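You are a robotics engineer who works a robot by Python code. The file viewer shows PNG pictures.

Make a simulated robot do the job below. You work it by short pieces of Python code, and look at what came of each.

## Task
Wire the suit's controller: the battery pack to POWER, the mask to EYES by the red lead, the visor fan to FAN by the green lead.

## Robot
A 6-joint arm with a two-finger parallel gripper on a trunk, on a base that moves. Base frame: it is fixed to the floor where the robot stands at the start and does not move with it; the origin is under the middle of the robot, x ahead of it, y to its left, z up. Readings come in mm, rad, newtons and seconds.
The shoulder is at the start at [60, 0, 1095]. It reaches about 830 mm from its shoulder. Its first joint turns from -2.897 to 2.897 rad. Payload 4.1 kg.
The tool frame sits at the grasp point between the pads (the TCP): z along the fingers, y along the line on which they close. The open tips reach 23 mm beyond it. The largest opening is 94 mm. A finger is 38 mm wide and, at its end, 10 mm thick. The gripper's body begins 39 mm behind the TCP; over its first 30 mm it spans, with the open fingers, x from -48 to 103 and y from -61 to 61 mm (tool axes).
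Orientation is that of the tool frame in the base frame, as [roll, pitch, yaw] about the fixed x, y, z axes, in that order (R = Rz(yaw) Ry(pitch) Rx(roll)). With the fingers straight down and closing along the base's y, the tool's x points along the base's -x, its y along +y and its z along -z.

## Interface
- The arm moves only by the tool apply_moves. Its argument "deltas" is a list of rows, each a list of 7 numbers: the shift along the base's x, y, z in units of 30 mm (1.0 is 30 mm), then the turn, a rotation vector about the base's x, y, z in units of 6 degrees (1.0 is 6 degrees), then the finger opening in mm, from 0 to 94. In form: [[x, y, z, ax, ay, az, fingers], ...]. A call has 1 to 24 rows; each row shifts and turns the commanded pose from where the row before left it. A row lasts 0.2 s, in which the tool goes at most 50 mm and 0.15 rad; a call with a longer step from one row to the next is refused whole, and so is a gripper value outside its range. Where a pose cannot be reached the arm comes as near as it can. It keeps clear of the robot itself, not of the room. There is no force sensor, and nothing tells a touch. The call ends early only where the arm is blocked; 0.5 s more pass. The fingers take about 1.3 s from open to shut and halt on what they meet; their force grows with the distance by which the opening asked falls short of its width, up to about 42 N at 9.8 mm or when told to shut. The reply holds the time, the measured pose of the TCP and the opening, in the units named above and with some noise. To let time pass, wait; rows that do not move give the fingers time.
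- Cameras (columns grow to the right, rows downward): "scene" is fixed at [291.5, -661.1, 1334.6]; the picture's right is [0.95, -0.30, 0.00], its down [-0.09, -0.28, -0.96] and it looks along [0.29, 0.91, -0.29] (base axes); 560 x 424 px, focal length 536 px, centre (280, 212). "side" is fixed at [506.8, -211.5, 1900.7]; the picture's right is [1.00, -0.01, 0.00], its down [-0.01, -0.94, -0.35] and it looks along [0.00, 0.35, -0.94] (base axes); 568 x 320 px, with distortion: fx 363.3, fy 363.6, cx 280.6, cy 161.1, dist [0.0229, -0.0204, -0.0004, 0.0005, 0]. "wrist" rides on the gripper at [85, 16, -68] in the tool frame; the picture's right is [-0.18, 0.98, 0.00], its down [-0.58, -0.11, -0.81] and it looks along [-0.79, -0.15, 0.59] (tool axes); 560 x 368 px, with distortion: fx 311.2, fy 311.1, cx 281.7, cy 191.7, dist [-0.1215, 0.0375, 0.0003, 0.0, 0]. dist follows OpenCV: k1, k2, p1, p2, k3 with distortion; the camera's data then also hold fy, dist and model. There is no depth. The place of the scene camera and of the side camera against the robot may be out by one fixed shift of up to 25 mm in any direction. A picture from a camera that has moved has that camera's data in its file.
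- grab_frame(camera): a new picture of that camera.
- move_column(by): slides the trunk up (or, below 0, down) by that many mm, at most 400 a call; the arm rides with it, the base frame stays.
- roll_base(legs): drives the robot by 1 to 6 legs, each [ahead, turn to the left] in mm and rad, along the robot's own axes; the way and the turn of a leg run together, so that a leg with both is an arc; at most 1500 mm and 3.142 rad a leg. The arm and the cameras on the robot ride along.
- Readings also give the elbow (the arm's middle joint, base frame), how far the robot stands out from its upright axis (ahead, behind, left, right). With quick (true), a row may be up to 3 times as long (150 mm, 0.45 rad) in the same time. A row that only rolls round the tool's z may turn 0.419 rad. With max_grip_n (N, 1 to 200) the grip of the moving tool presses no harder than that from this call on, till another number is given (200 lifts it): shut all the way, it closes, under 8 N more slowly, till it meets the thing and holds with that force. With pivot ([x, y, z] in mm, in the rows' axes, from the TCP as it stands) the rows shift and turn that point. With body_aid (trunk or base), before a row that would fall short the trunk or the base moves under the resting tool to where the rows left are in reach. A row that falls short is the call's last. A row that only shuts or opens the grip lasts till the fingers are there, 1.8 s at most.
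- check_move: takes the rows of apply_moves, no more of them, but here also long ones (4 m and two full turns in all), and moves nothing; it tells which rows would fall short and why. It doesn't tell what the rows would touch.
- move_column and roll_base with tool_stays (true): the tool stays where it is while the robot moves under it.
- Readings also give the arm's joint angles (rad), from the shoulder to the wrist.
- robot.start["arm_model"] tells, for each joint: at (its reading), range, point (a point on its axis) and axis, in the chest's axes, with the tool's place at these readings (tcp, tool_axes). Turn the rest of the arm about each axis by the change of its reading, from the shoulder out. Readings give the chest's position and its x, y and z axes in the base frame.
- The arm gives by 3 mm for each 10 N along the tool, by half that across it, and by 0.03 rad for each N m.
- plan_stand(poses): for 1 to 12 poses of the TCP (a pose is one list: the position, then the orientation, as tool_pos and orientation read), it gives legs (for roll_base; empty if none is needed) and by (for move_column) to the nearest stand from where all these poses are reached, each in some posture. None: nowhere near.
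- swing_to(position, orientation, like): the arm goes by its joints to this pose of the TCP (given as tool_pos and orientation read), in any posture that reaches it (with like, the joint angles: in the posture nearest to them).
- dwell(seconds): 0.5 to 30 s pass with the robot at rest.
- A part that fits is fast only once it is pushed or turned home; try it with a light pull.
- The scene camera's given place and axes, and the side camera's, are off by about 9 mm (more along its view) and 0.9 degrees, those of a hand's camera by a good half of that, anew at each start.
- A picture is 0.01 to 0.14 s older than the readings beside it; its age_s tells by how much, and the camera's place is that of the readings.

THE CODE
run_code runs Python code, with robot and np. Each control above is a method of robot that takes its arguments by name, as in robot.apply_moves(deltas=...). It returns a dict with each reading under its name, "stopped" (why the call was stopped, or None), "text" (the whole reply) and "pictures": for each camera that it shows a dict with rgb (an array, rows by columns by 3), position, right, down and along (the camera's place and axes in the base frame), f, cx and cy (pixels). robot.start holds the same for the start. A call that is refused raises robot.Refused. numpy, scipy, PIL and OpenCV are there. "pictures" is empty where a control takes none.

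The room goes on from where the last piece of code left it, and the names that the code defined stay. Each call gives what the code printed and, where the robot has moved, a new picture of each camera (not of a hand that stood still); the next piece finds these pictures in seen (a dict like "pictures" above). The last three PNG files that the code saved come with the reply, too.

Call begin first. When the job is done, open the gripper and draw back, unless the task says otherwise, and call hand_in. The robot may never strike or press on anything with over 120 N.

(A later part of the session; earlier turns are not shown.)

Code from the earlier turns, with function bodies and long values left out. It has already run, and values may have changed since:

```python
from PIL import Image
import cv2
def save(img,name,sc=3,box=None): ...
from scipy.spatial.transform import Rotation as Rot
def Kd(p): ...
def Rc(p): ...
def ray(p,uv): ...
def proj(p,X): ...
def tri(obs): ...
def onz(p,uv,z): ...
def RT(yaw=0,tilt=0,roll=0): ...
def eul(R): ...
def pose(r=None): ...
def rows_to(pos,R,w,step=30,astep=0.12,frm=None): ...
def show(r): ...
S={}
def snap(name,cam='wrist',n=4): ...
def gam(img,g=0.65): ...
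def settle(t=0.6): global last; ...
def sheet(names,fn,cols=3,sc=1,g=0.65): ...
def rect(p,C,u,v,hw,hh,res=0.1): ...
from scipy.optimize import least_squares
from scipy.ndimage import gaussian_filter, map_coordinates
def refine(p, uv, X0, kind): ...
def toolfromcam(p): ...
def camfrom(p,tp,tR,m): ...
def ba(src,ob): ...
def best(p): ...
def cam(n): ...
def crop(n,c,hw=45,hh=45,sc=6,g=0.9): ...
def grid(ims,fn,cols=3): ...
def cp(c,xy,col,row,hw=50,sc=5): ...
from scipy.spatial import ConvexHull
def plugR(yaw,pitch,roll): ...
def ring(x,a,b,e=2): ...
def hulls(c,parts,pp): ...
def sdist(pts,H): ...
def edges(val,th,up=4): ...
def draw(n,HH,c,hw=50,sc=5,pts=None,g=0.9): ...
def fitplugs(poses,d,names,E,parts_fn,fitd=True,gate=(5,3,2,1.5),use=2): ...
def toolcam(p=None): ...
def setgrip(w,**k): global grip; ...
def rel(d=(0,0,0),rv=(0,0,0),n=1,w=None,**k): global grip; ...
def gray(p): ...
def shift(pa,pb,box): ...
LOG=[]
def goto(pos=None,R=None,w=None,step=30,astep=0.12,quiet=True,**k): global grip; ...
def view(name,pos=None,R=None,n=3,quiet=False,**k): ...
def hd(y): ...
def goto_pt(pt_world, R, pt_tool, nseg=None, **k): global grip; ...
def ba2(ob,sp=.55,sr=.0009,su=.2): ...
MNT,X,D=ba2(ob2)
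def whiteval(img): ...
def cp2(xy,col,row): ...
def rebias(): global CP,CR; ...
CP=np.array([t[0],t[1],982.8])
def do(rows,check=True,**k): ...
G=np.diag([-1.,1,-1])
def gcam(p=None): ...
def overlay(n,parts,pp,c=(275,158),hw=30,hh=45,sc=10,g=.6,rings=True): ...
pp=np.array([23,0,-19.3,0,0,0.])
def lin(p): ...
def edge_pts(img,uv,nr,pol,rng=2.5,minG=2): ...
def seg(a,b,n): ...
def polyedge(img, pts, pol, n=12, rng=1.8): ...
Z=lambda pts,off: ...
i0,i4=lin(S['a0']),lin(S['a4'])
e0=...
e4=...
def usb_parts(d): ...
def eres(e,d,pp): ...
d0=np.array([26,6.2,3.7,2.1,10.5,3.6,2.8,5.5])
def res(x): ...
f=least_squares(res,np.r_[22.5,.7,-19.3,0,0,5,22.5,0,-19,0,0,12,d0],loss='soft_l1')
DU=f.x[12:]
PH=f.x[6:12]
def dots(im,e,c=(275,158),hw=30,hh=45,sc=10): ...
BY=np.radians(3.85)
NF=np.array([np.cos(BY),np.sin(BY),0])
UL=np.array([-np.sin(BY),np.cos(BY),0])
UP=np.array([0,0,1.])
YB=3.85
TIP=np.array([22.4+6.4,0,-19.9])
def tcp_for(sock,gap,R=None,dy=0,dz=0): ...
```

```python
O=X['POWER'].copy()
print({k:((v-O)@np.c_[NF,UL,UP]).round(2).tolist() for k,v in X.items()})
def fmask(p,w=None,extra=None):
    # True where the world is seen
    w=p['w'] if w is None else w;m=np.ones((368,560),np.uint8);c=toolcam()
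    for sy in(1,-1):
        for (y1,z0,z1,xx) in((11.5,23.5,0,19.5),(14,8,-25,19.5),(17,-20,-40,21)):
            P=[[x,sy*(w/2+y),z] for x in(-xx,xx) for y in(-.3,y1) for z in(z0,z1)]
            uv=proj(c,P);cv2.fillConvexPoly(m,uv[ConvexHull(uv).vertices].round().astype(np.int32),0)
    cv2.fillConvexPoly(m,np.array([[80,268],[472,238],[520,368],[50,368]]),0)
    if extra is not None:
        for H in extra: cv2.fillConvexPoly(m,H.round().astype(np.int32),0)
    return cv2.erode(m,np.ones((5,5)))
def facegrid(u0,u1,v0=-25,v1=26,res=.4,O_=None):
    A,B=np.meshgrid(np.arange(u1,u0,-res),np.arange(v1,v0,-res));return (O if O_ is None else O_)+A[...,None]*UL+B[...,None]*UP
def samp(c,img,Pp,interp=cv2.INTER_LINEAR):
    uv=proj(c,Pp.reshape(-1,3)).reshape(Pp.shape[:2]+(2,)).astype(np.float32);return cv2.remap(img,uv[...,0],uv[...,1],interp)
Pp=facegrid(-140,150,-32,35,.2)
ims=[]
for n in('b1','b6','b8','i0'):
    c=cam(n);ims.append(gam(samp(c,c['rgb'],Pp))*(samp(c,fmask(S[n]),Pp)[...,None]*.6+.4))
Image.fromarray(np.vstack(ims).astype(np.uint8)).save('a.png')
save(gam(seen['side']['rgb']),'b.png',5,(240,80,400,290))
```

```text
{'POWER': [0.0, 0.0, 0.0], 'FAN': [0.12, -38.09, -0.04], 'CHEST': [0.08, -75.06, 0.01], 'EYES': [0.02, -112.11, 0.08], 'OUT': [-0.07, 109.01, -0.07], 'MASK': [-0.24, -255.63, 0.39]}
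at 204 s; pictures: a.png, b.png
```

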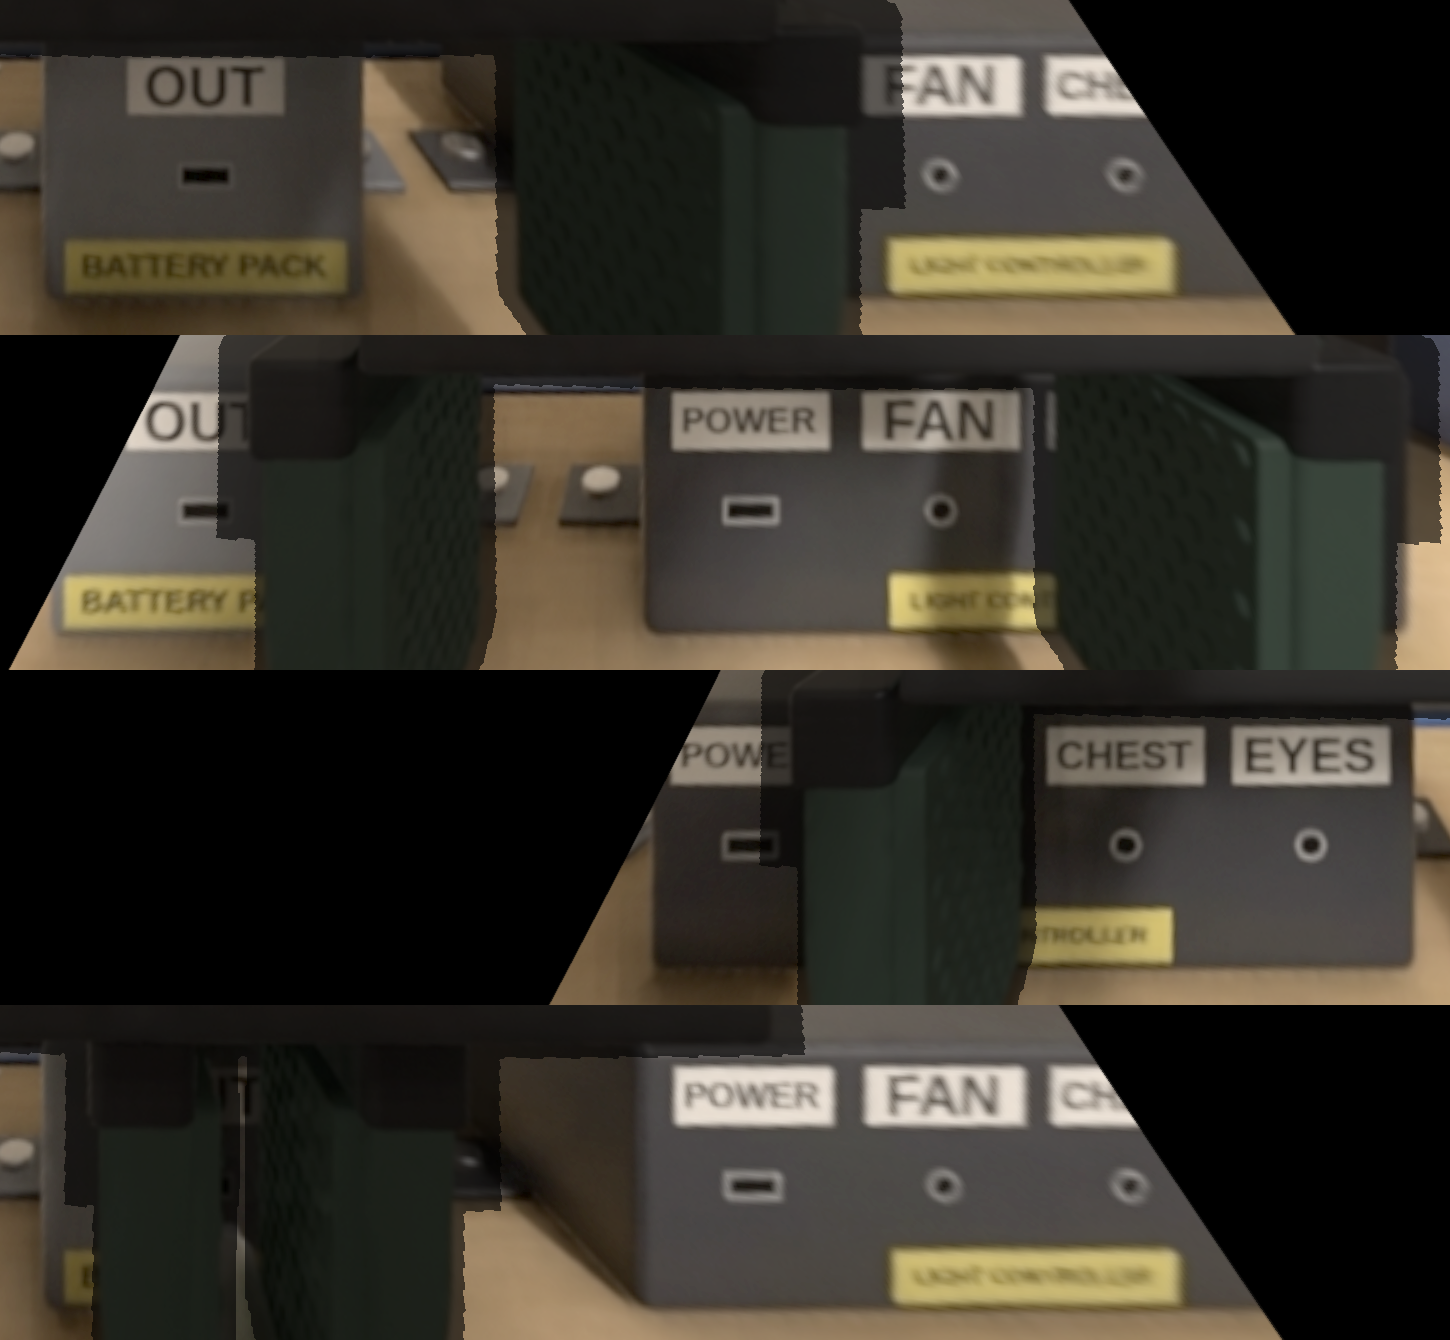

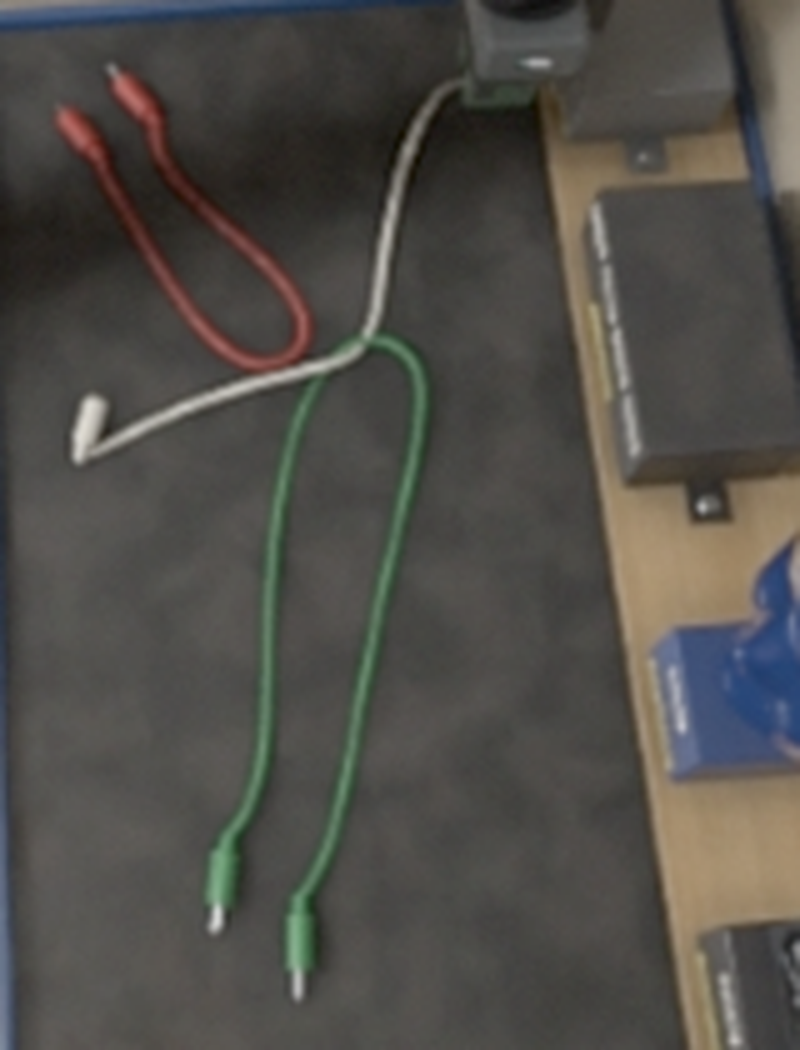

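```python
def fmask(p,w=None,extra=None):
    w=p['w'] if w is None else w;m=np.ones((368,560),np.uint8);c=toolcam()
    for sy in(1,-1):
        for (y0,y1,z0,z1,xx) in((.4,11,23.3,0,19),(.4,14,8,-25,19),(4,17,-22,-40,21)):
            P=[[x,sy*(w/2+y),z] for x in(-xx,xx) for y in(y0,y1) for z in(z0,z1)]
            uv=proj(c,P);cv2.fillConvexPoly(m,uv[ConvexHull(uv).vertices].round().astype(np.int32),0)
    cv2.fillConvexPoly(m,np.array([[80,268],[472,238],[520,368],[50,368]]),0)
    if extra is not None:
        for H in extra: cv2.fillConvexPoly(m,H.round().astype(np.int32),0)
    m[:2]=0;m[:,:2]=0;m[:,-2:]=0
    return cv2.erode(m,np.ones((3,3)))
def logi(p): return np.log(p['rgb'].astype(np.float32).mean(2)+12)
def bp(I,M,s1=1.2,s2=8):
    M=M.astype(np.float32);f=lambda a,s_:cv2.GaussianBlur(a,(0,0),s_)
    return f(I*M,s1)/(f(M,s1)+1e-4)-f(I*M,s2)/(f(M,s2)+1e-4)
class Face:
    def __init__(s_,views,u0,u1,spans,O_=None,res=.3):
        s_.P=facegrid(u0,u1,-23.5,26,res,O_);U=(s_.P-(O if O_ is None else O_))@UL
        s_.M=np.any([(U>a)&(U<b) for a,b in spans],0);num=0;den=0
        for n in views:
            c=cam(n);m=(samp(c,fmask(S[n]).astype(np.float32),s_.P)>.99)&s_.M&(((s_.P-c['position'])@c['along'])>.6*np.linalg.norm(s_.P-c['position'],axis=2))
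            if m.sum()<200: continue
            I=samp(c,logi(c),s_.P,cv2.INTER_CUBIC);d=s_.P-c['position'];r=np.linalg.norm(d,axis=2)
            wt=((d@NF)/r*(150/r)**2)**3*np.clip(cv2.distanceTransform(m.astype(np.uint8),cv2.DIST_L2,3)/15,0,1)**2
            num=num+bp(I,m,.3,40)*wt;den=den+wt
        s_.T=(num/(den+1e-12)).astype(np.float32);s_.M&=den>1e-6
    def locate(s_,p,extra=None,verbose=False):
        t0,R0_=best(p);L=logi(p);fm=fmask(p,extra=extra).astype(np.float32);x=np.zeros(6)
        mk=lambda x:camfrom(p,t0+x[:3],Rot.from_rotvec(x[3:]/200).as_matrix()@R0_,MNT)
        for s1 in(4,2,1.3):
            c=mk(x);d=s_.P-c['position'];r=np.linalg.norm(d,axis=2)
            m=(samp(c,fm,s_.P)>.99)&s_.M&((d@c['along'])>.6*r)
            T=bp(s_.T,m,s1);I=bp(samp(c,L,s_.P,cv2.INTER_CUBIC),m,s1);gn=(I[m]@T[m])/(T[m]@T[m]) if s1<4 else 1
            mi=cv2.erode(m.astype(np.uint8),np.ones((3,3)))>0;mi[::2]=False;mi[:,::2]=False
            wt=((150/r)**2)[mi]
            def fr(x): return (bp(samp(mk(x),L,s_.P,cv2.INTER_CUBIC),m,s1)-gn*T)[mi]*wt/.35
            for it in range(5):
                r0=fr(x);J=np.array([(fr(x+e*.1)-fr(x-e*.1))/.2 for e in np.eye(6)]).T;w=1/(1+(r0/.3)**2)
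                Pr=np.diag(1/np.array([.8,.8,.8,.12,.12,.12])**2);A=J.T@(J*w[:,None])+Pr
                dx=-np.linalg.solve(A,J.T@(w*r0)+Pr@x);x=x+dx*1.2
                if abs(dx).max()<.02: break
        p['fit']=(t0+x[:3],Rot.from_rotvec(x[3:]/200).as_matrix()@R0_)
        I=bp(samp(mk(x),L,s_.P,cv2.INTER_CUBIC),m,s1);p['ncc']=np.corrcoef(I[m],T[m])[0,1];p['sd']=np.sqrt(np.diag(np.linalg.inv(A)))[:3]
        if verbose: print('corr',x.round(2),'ncc',p['ncc'].round(2),'sd',p['sd'].round(2))
        return p['fit']
F1=Face(list(D),-135,142,[(-131,19),(79,139)])
save(np.clip(128+90*F1.T*F1.M,0,255).astype(np.uint8),'a.png',1.7)
def held(): return hulls(gcam(),HP,PH)
HP=usb_parts(DU);FB=np.c_[NF,UL,UP]
def tiprel(n,sock,F=None,verbose=False):
    p=S[n];t,R=(F or F1).locate(p,held(),verbose);e=(t+R@G@TIP-sock)@FB
    ang=Rot.from_matrix(FB.T@R@G).as_euler('ZYX',degrees=True)
    print(n,'tip-sock',e.round(2),'true-cmd',((t-p['cp'])@FB).round(2),'ypr',ang.round(2),'ncc',p['ncc'].round(2),'w',p['w']);return e
import time;t_=time.time();tiprel('i0',X['OUT'],verbose=True);print(time.time()-t_)
```

```text
corr [ 0.56  0.06  0.68 -0.08 -0.    0.05] ncc 0.97 sd [0.12 0.08 0.08]
i0 tip-sock [-10.21   0.17  -0.45] true-cmd [-0.24  0.21 -0.49] ypr [-0.25 -0.08  0.25] ncc 0.97 w 11.0
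11.231823444366455
at 204 s; pictures: a.png
```

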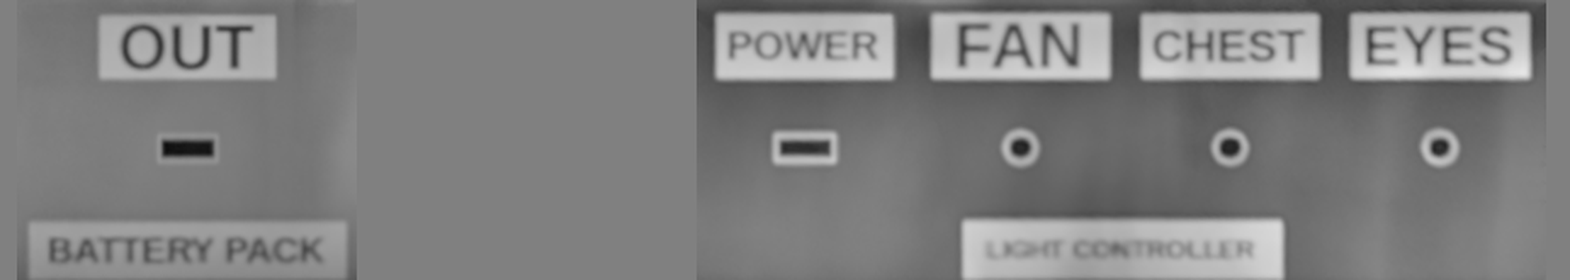

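```python
def proj(p,X):
    K,d=Kd(p); c=(np.atleast_2d(np.array(X,float))-p['position'])@Rc(p)
    z=np.maximum(c[:,2],1e-3);x=c[:,0]/z;y=c[:,1]/z;r2=np.minimum(x*x+y*y,4);k=1+r2*(d[0]+r2*(d[1]+r2*d[4]))
    return np.c_[K[0,0]*(x*k+2*d[2]*x*y+d[3]*(r2+2*x*x))+K[0,2],K[1,1]*(y*k+d[2]*(r2+2*y*y)+2*d[3]*x*y)+K[1,2]]
setgrip(0,max_grip_n=28)
off=np.array([.2,-.2,.45])
def at(name,sock,gap,dy=0,dz=0,R=None,step=3,F=None):
    R=RT(YB) if R is None else R
    view(name,tcp_for(sock,gap-off[0],R,dy+off[1],dz+off[2]),R,quiet=True,step=step);return tiprel(name,sock,F)
t_=time.time();e=at('i1',X['OUT'],2);print(time.time()-t_)
def zooms(names,fn='a.png',c=(280,185),hw=25,hh=35,sc=10,g=.5): grid([crop(n,c,hw,hh,sc,g) for n in names],fn,min(len(names),4))
zooms(['a4','i0','i1'])
```

```text
i1 tip-sock [-1.21 -0.24 -0.27] true-cmd [ 0.61 -0.   -0.7 ] ypr [-0.08  0.04  0.02] ncc 0.97 w 10.5
6.522492170333862
at 206 s; pictures: scene, wrist, side, a.png
```

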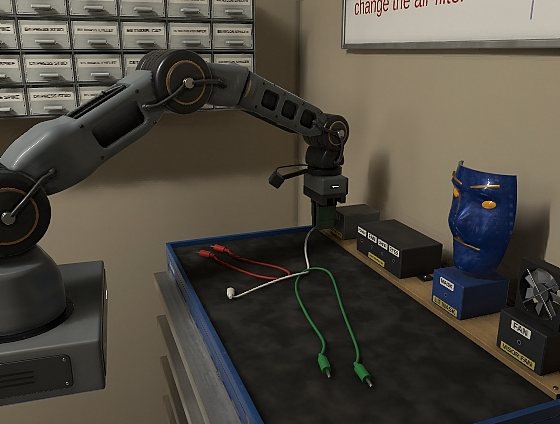

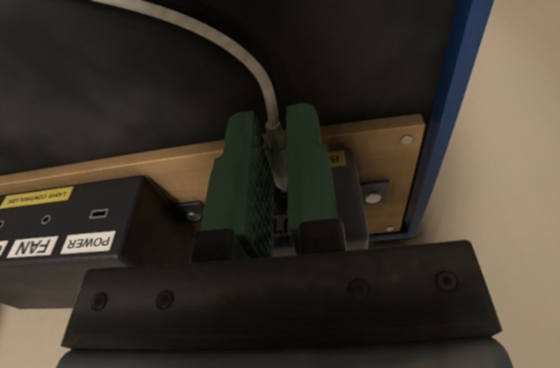

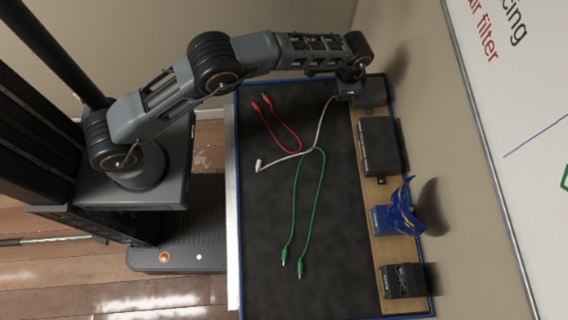

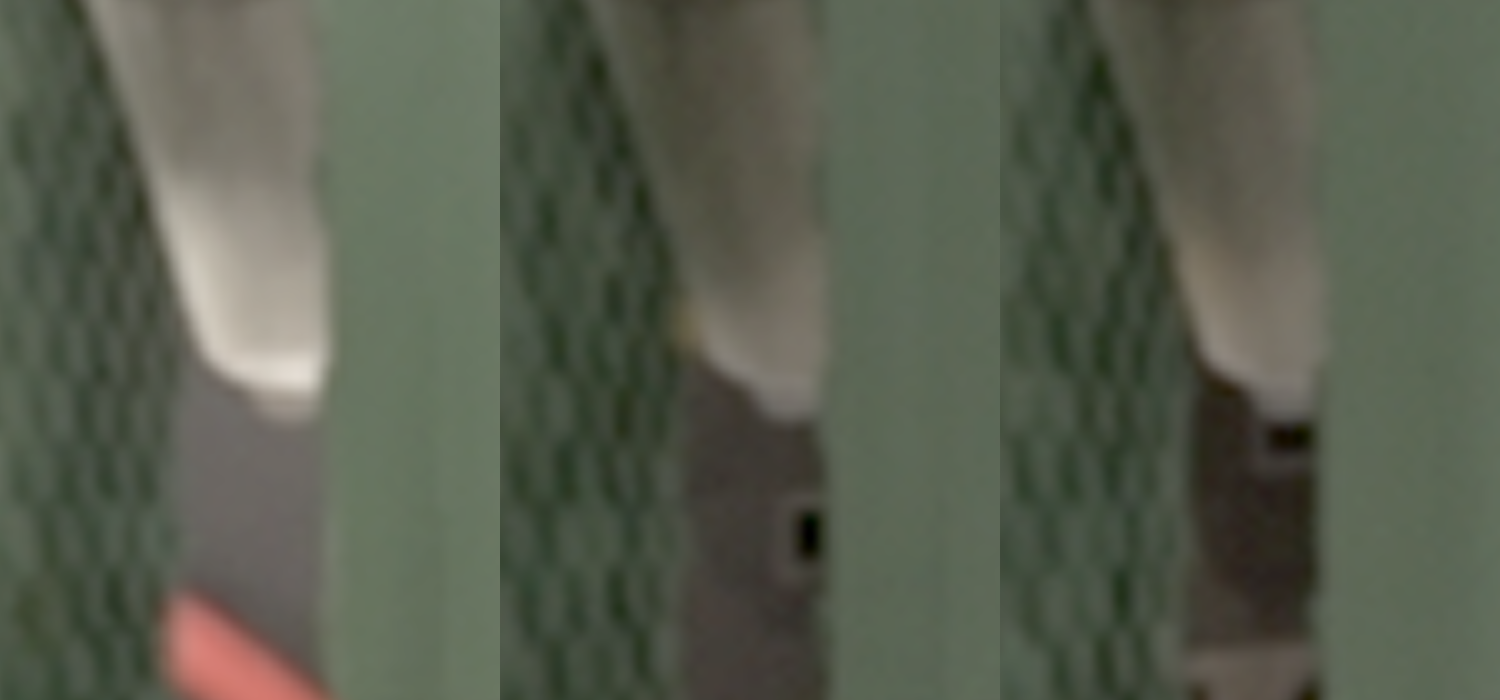

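```python
off=np.array([0,-.1,.7])
e=at('i2',X['OUT'],-1)
e=at('i3',X['OUT'],-3)
zooms(['i1','i2','i3'])
```

```text
i2 tip-sock [ 0.91 -0.24 -0.02] true-cmd [-0.12 -0.1  -0.76] ypr [-0.02 -0.08 -0.08] ncc 0.97 w 10.5
i3 tip-sock [ 2.19 -0.14 -0.04] true-cmd [-0.83  0.1  -0.78] ypr [-0.29 -0.08  0.02] ncc 0.97 w 10.5
at 209 s; pictures: scene, wrist, side, a.png
```

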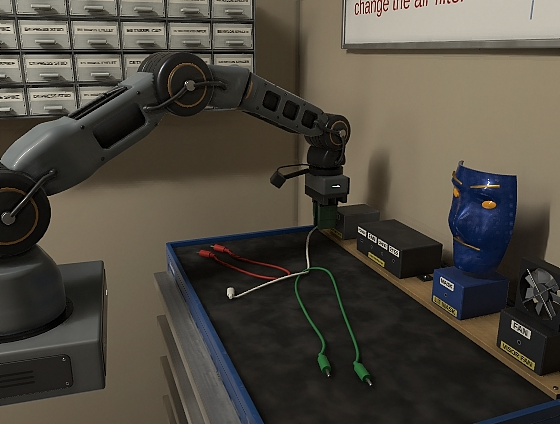

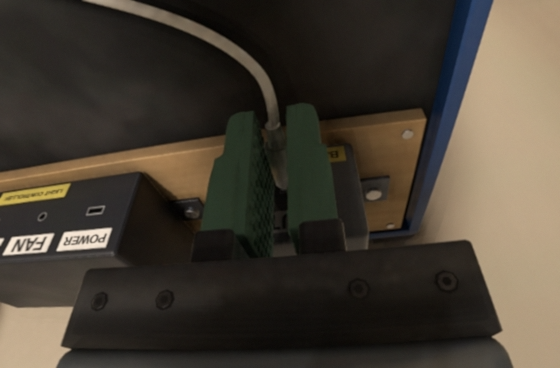

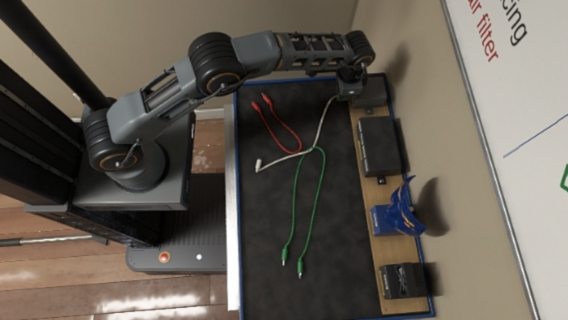

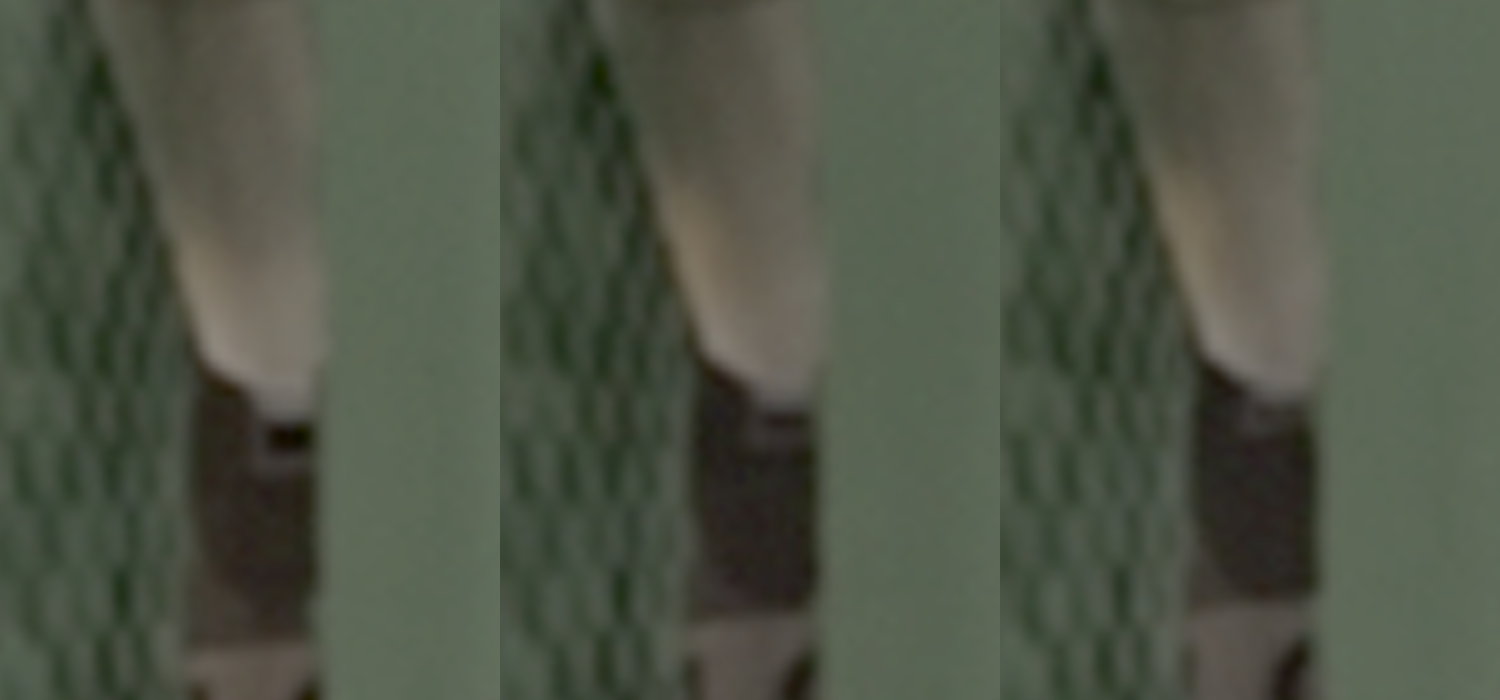

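```python
e=at('i4',X['OUT'],-5)
e=at('i5',X['OUT'],-7)
e=at('i6',X['OUT'],-9)
zooms(['i3','i4','i5','i6'],c=(280,165),hw=20,hh=55,sc=9)
```

```text
i4 tip-sock [ 3.34 -0.09 -0.3 ] true-cmd [-1.52  0.07 -0.81] ypr [-0.06  0.38 -0.09] ncc 0.97 w 10.5
i5 tip-sock [ 4.02 -0.15 -0.3 ] true-cmd [-2.8   0.   -0.73] ypr [-0.06  0.54 -0.06] ncc 0.97 w 10.5
i6 tip-sock [ 6.37 -0.17 -0.17] true-cmd [-2.46  0.03 -0.62] ypr [-0.02  0.51 -0.26] ncc 0.97 w 10.5
at 214 s; pictures: scene, wrist, side, a.png
```

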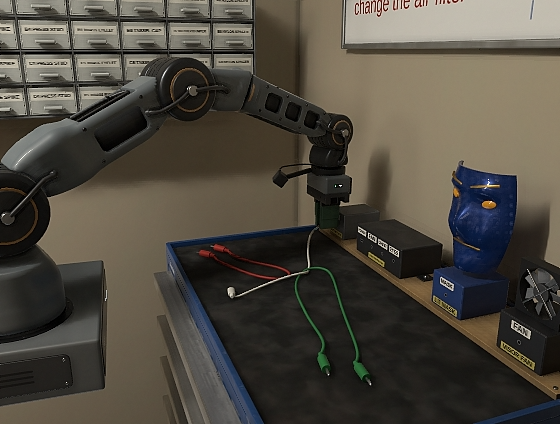

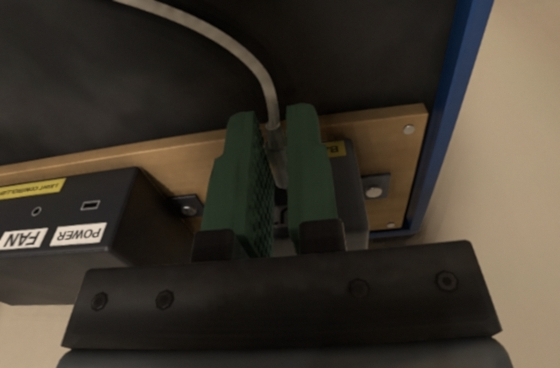

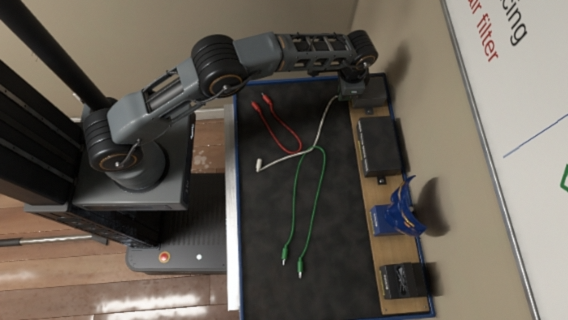

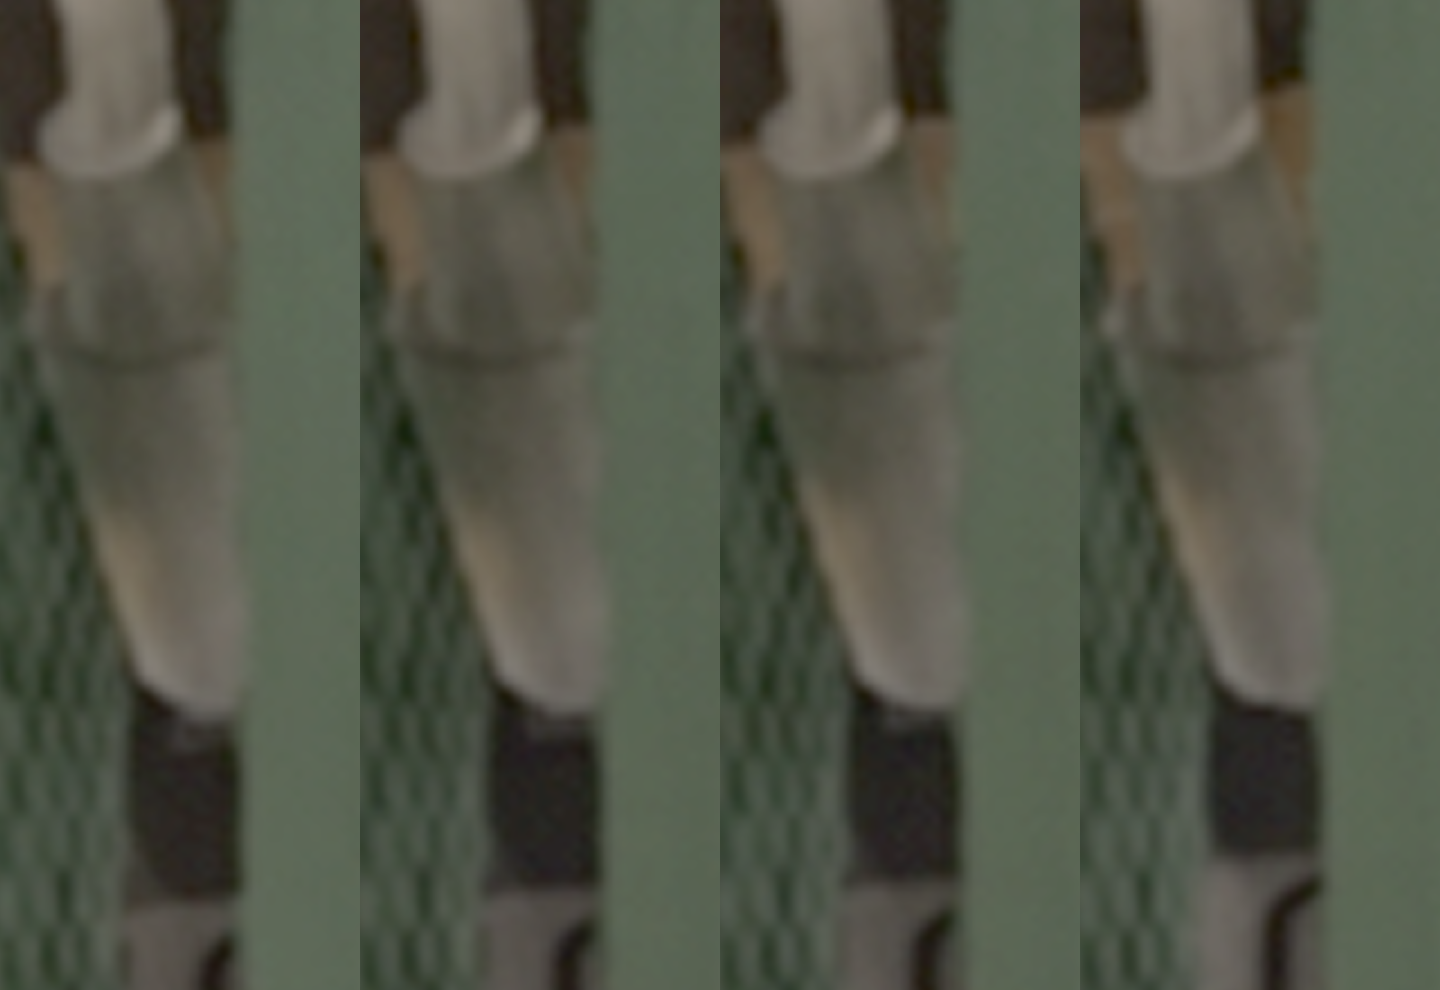

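```python
e=at('i7',X['OUT'],-11)
e=at('i8',X['OUT'],-7)
e=at('i9',X['OUT'],-5.5)
```

```text
i7 tip-sock [ 7.71 -0.17 -0.18] true-cmd [-3.05  0.04 -0.53] ypr [-0.04  0.7  -0.25] ncc 0.97 w 10.5
i8 tip-sock [ 7.68 -0.13 -0.01] true-cmd [ 0.68 -0.2  -0.7 ] ypr [0.17 0.02 0.22] ncc 0.97 w 10.5
i9 tip-sock [ 7.59 -0.1  -0.02] true-cmd [ 1.99 -0.19 -0.88] ypr [ 0.16 -0.32  0.31] ncc 0.97 w 10.5
at 217 s; pictures: scene, wrist, side
```

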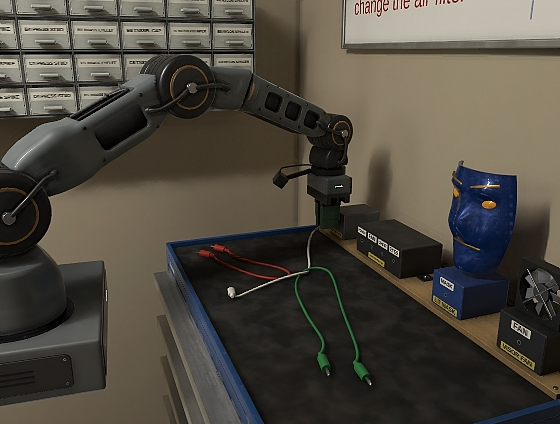

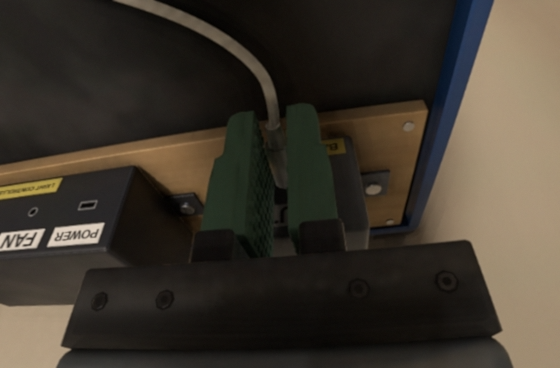

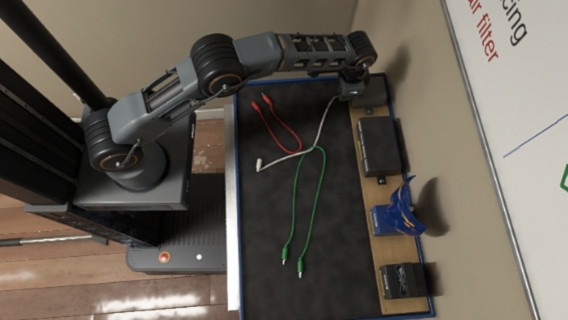

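```python
e=at('i10',X['OUT'],-12.5)
e=at('i11',X['OUT'],-8)
zooms(['i6','i7','i10','i11'],c=(280,165),hw=20,hh=55,sc=9)
```

```text
i10 tip-sock [ 7.77 -0.17 -0.3 ] true-cmd [-4.41 -0.05 -0.53] ypr [ 0.04  0.92 -0.11] ncc 0.97 w 10.5
i11 tip-sock [ 7.83 -0.18 -0.15] true-cmd [-0.15 -0.09 -0.81] ypr [ 0.09  0.07 -0.09] ncc 0.97 w 10.5
at 221 s; pictures: scene, wrist, side, a.png
```

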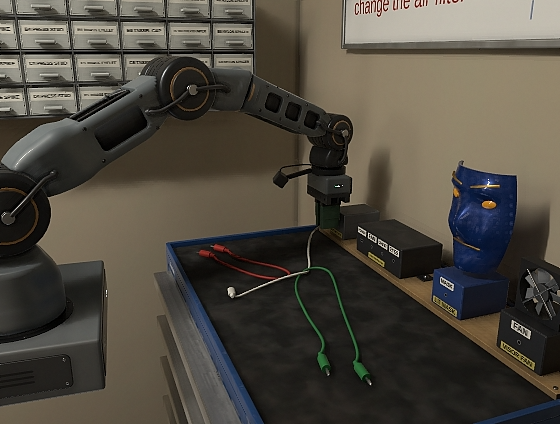

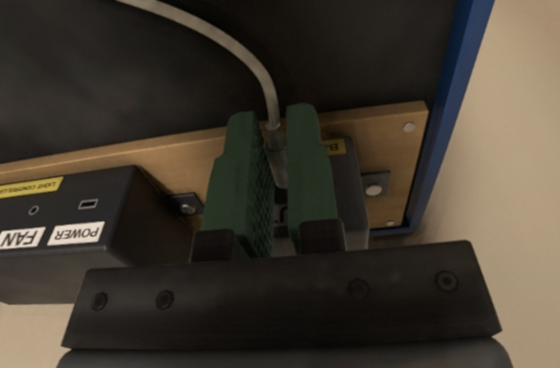

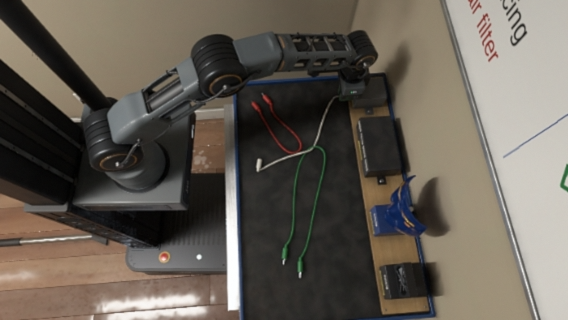

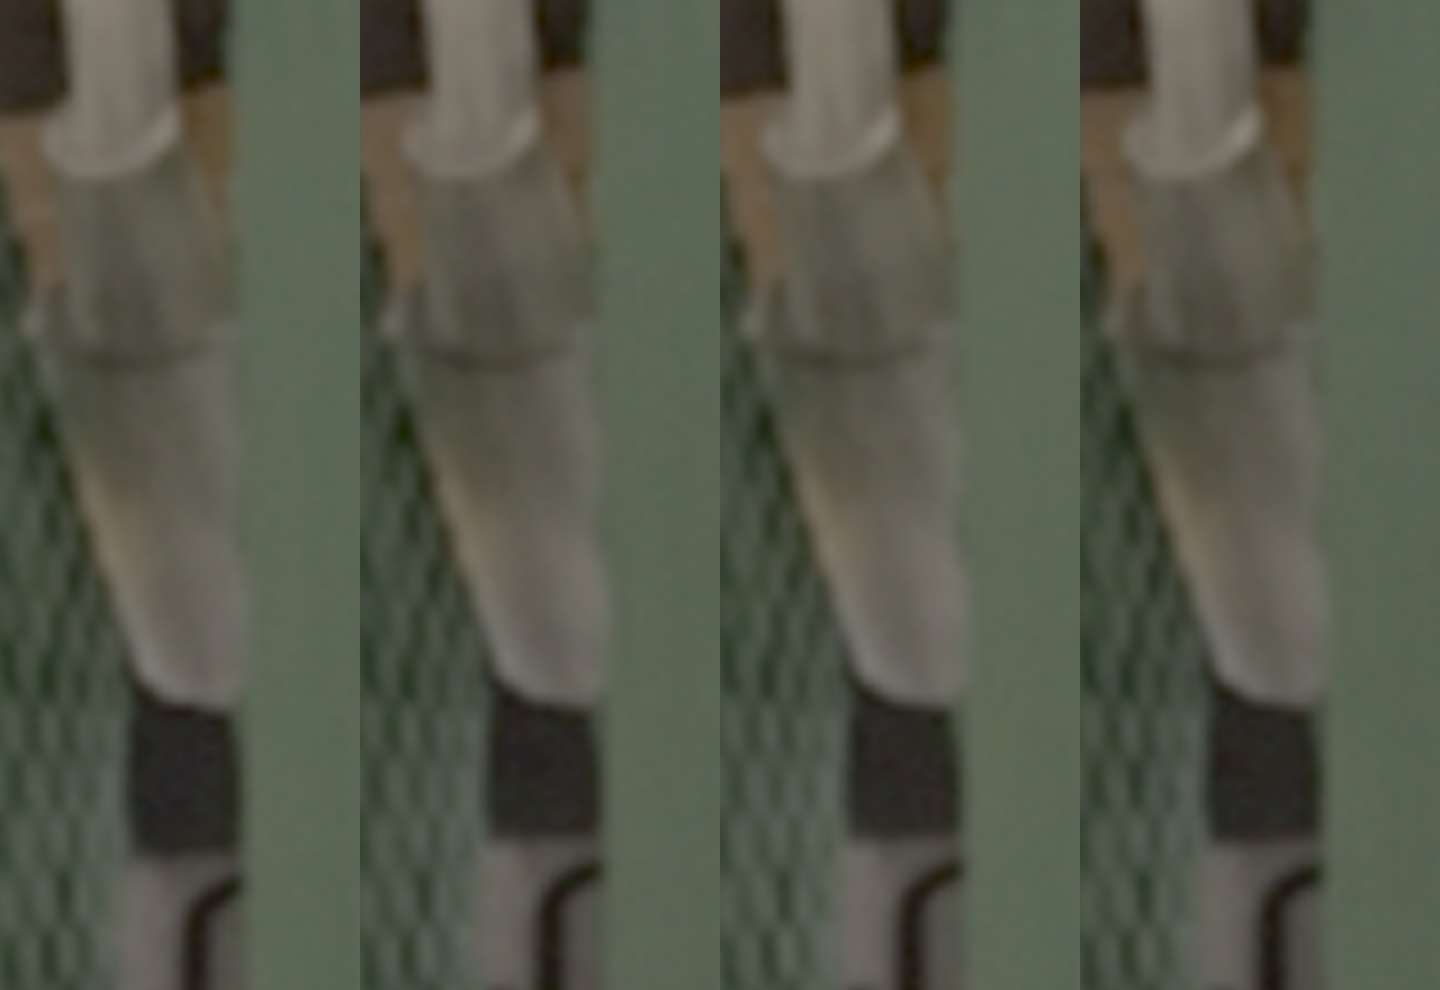

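```python
setgrip(28);settle(.3)
goto(CP+[-3,0,30],step=10)
view('v1',[675,330,1040],RT(35),w=70)
view('v2',[610,200,1030],RT(0,-15))
view('w5',[465,125,1010],RT(-10))
view('w1',[460,110,1010],RT(80))
sheet(['v1','v2','w5','w1'],'a.png',2,1.5)
```

```text
Traceback (most recent call last):
  File "code41", line 2, in <module>
    setgrip(28);settle(.3)
                ~~~~~~^^^^
  File "code9", line 4, in settle
    last=robot.dwell(seconds=t); return last
Refused: 0.3 is not a number from 0.5 to 30
at 222 s; pictures: scene, wrist, side
```

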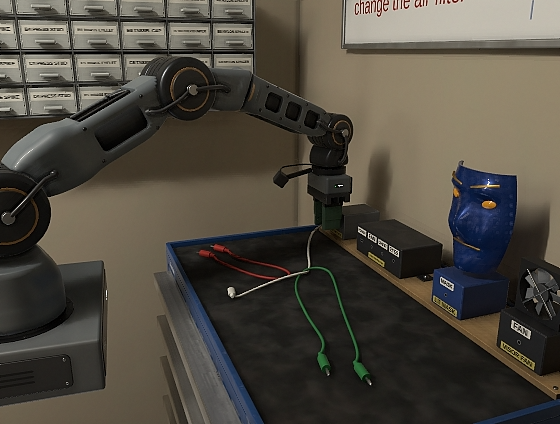

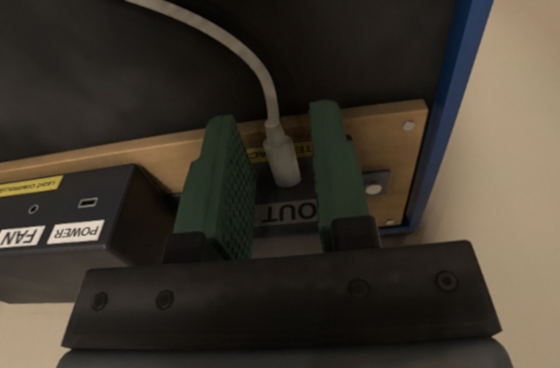

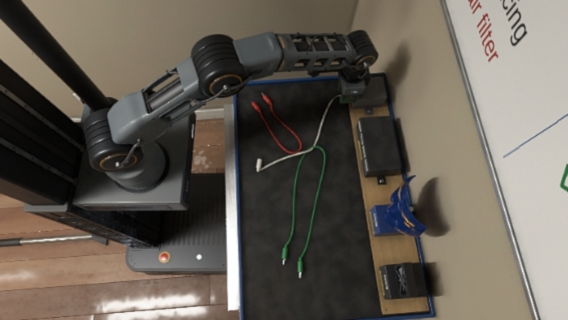

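```python
LOG.clear()
view('rel0')
goto(CP+[-3,0,30],step=10)
view('v1',[675,330,1040],RT(35),w=70)
view('v2',[610,200,1030],RT(0,-15))
view('w5',[465,125,1010],RT(-10))
view('w1',[460,110,1010],RT(80))
sheet(['v1','v2','w5','w1'],'a.png',2,1.5)
```

```text
rel0 cmd [ 698.   340.7 1016.3] err [ 0.35  0.08 -0.76 -0.09  0.06  0.08] w 27.5
v1 cmd [ 675.  330. 1040.] err [-0.3  -0.02  0.03 -0.11 -0.12 -0.07] w 70.0
v2 cmd [ 610.  200. 1030.] err [ 0.   -0.17 -0.29  0.    0.03 -0.07] w 70.0
w5 cmd [ 465.  125. 1010.] err [ 0.08  0.74 -0.77  0.21 -0.17 -0.1 ] w 70.0
w1 cmd [ 460.  110. 1010.] err [-0.97 -0.91 -0.21 -0.11 -0.13 -0.08] w 70.0
at 233 s; pictures: scene, wrist, side, a.png
```

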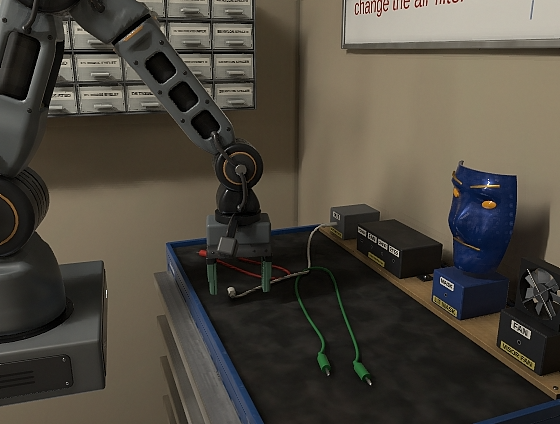

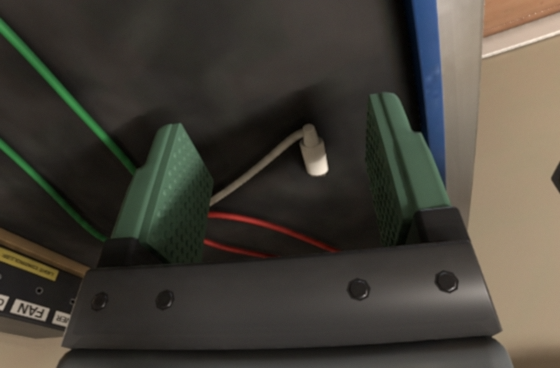

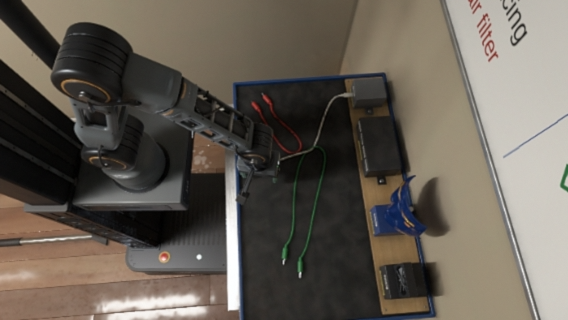

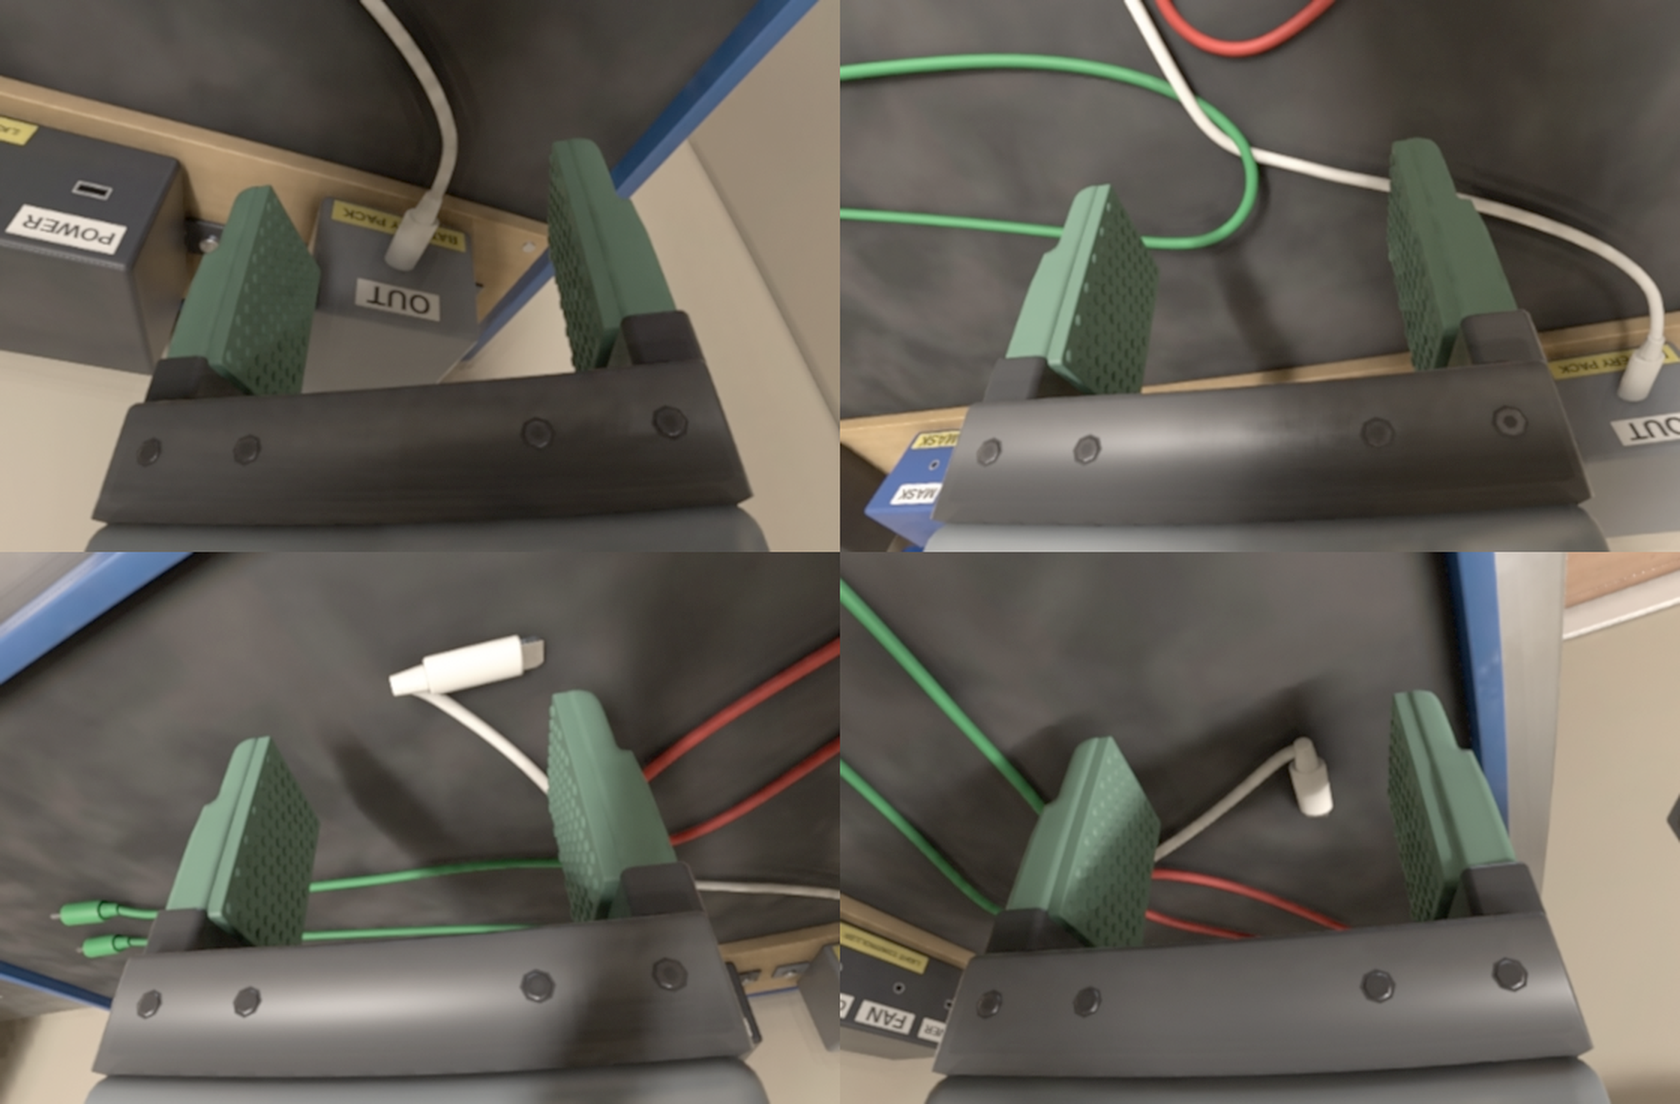

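```python
rebias()
goto([460,130,1010],RT(-10))
view('w7',[465,155,1005],RT(-100))
view('w8',[465,155,1015],RT(-100,22))
WN=['w1','w5','w7','w8']
grid([crop(n,(290,110),90,70,4,1) for n in WN],'a.png',2)
```

```text
bias [-0.17 -0.06 -0.4  -0.02 -0.07 -0.05]
w7 cmd [ 465.  155. 1005.] err [-0.06 -1.42 -1.75 -0.08  0.01 -0.11] w 70.0
w8 cmd [ 465.  155. 1015.] err [ 0.09 -1.59 -0.35 -0.13 -0.39 -0.06] w 70.0
at 241 s; pictures: scene, wrist, side, a.png
```

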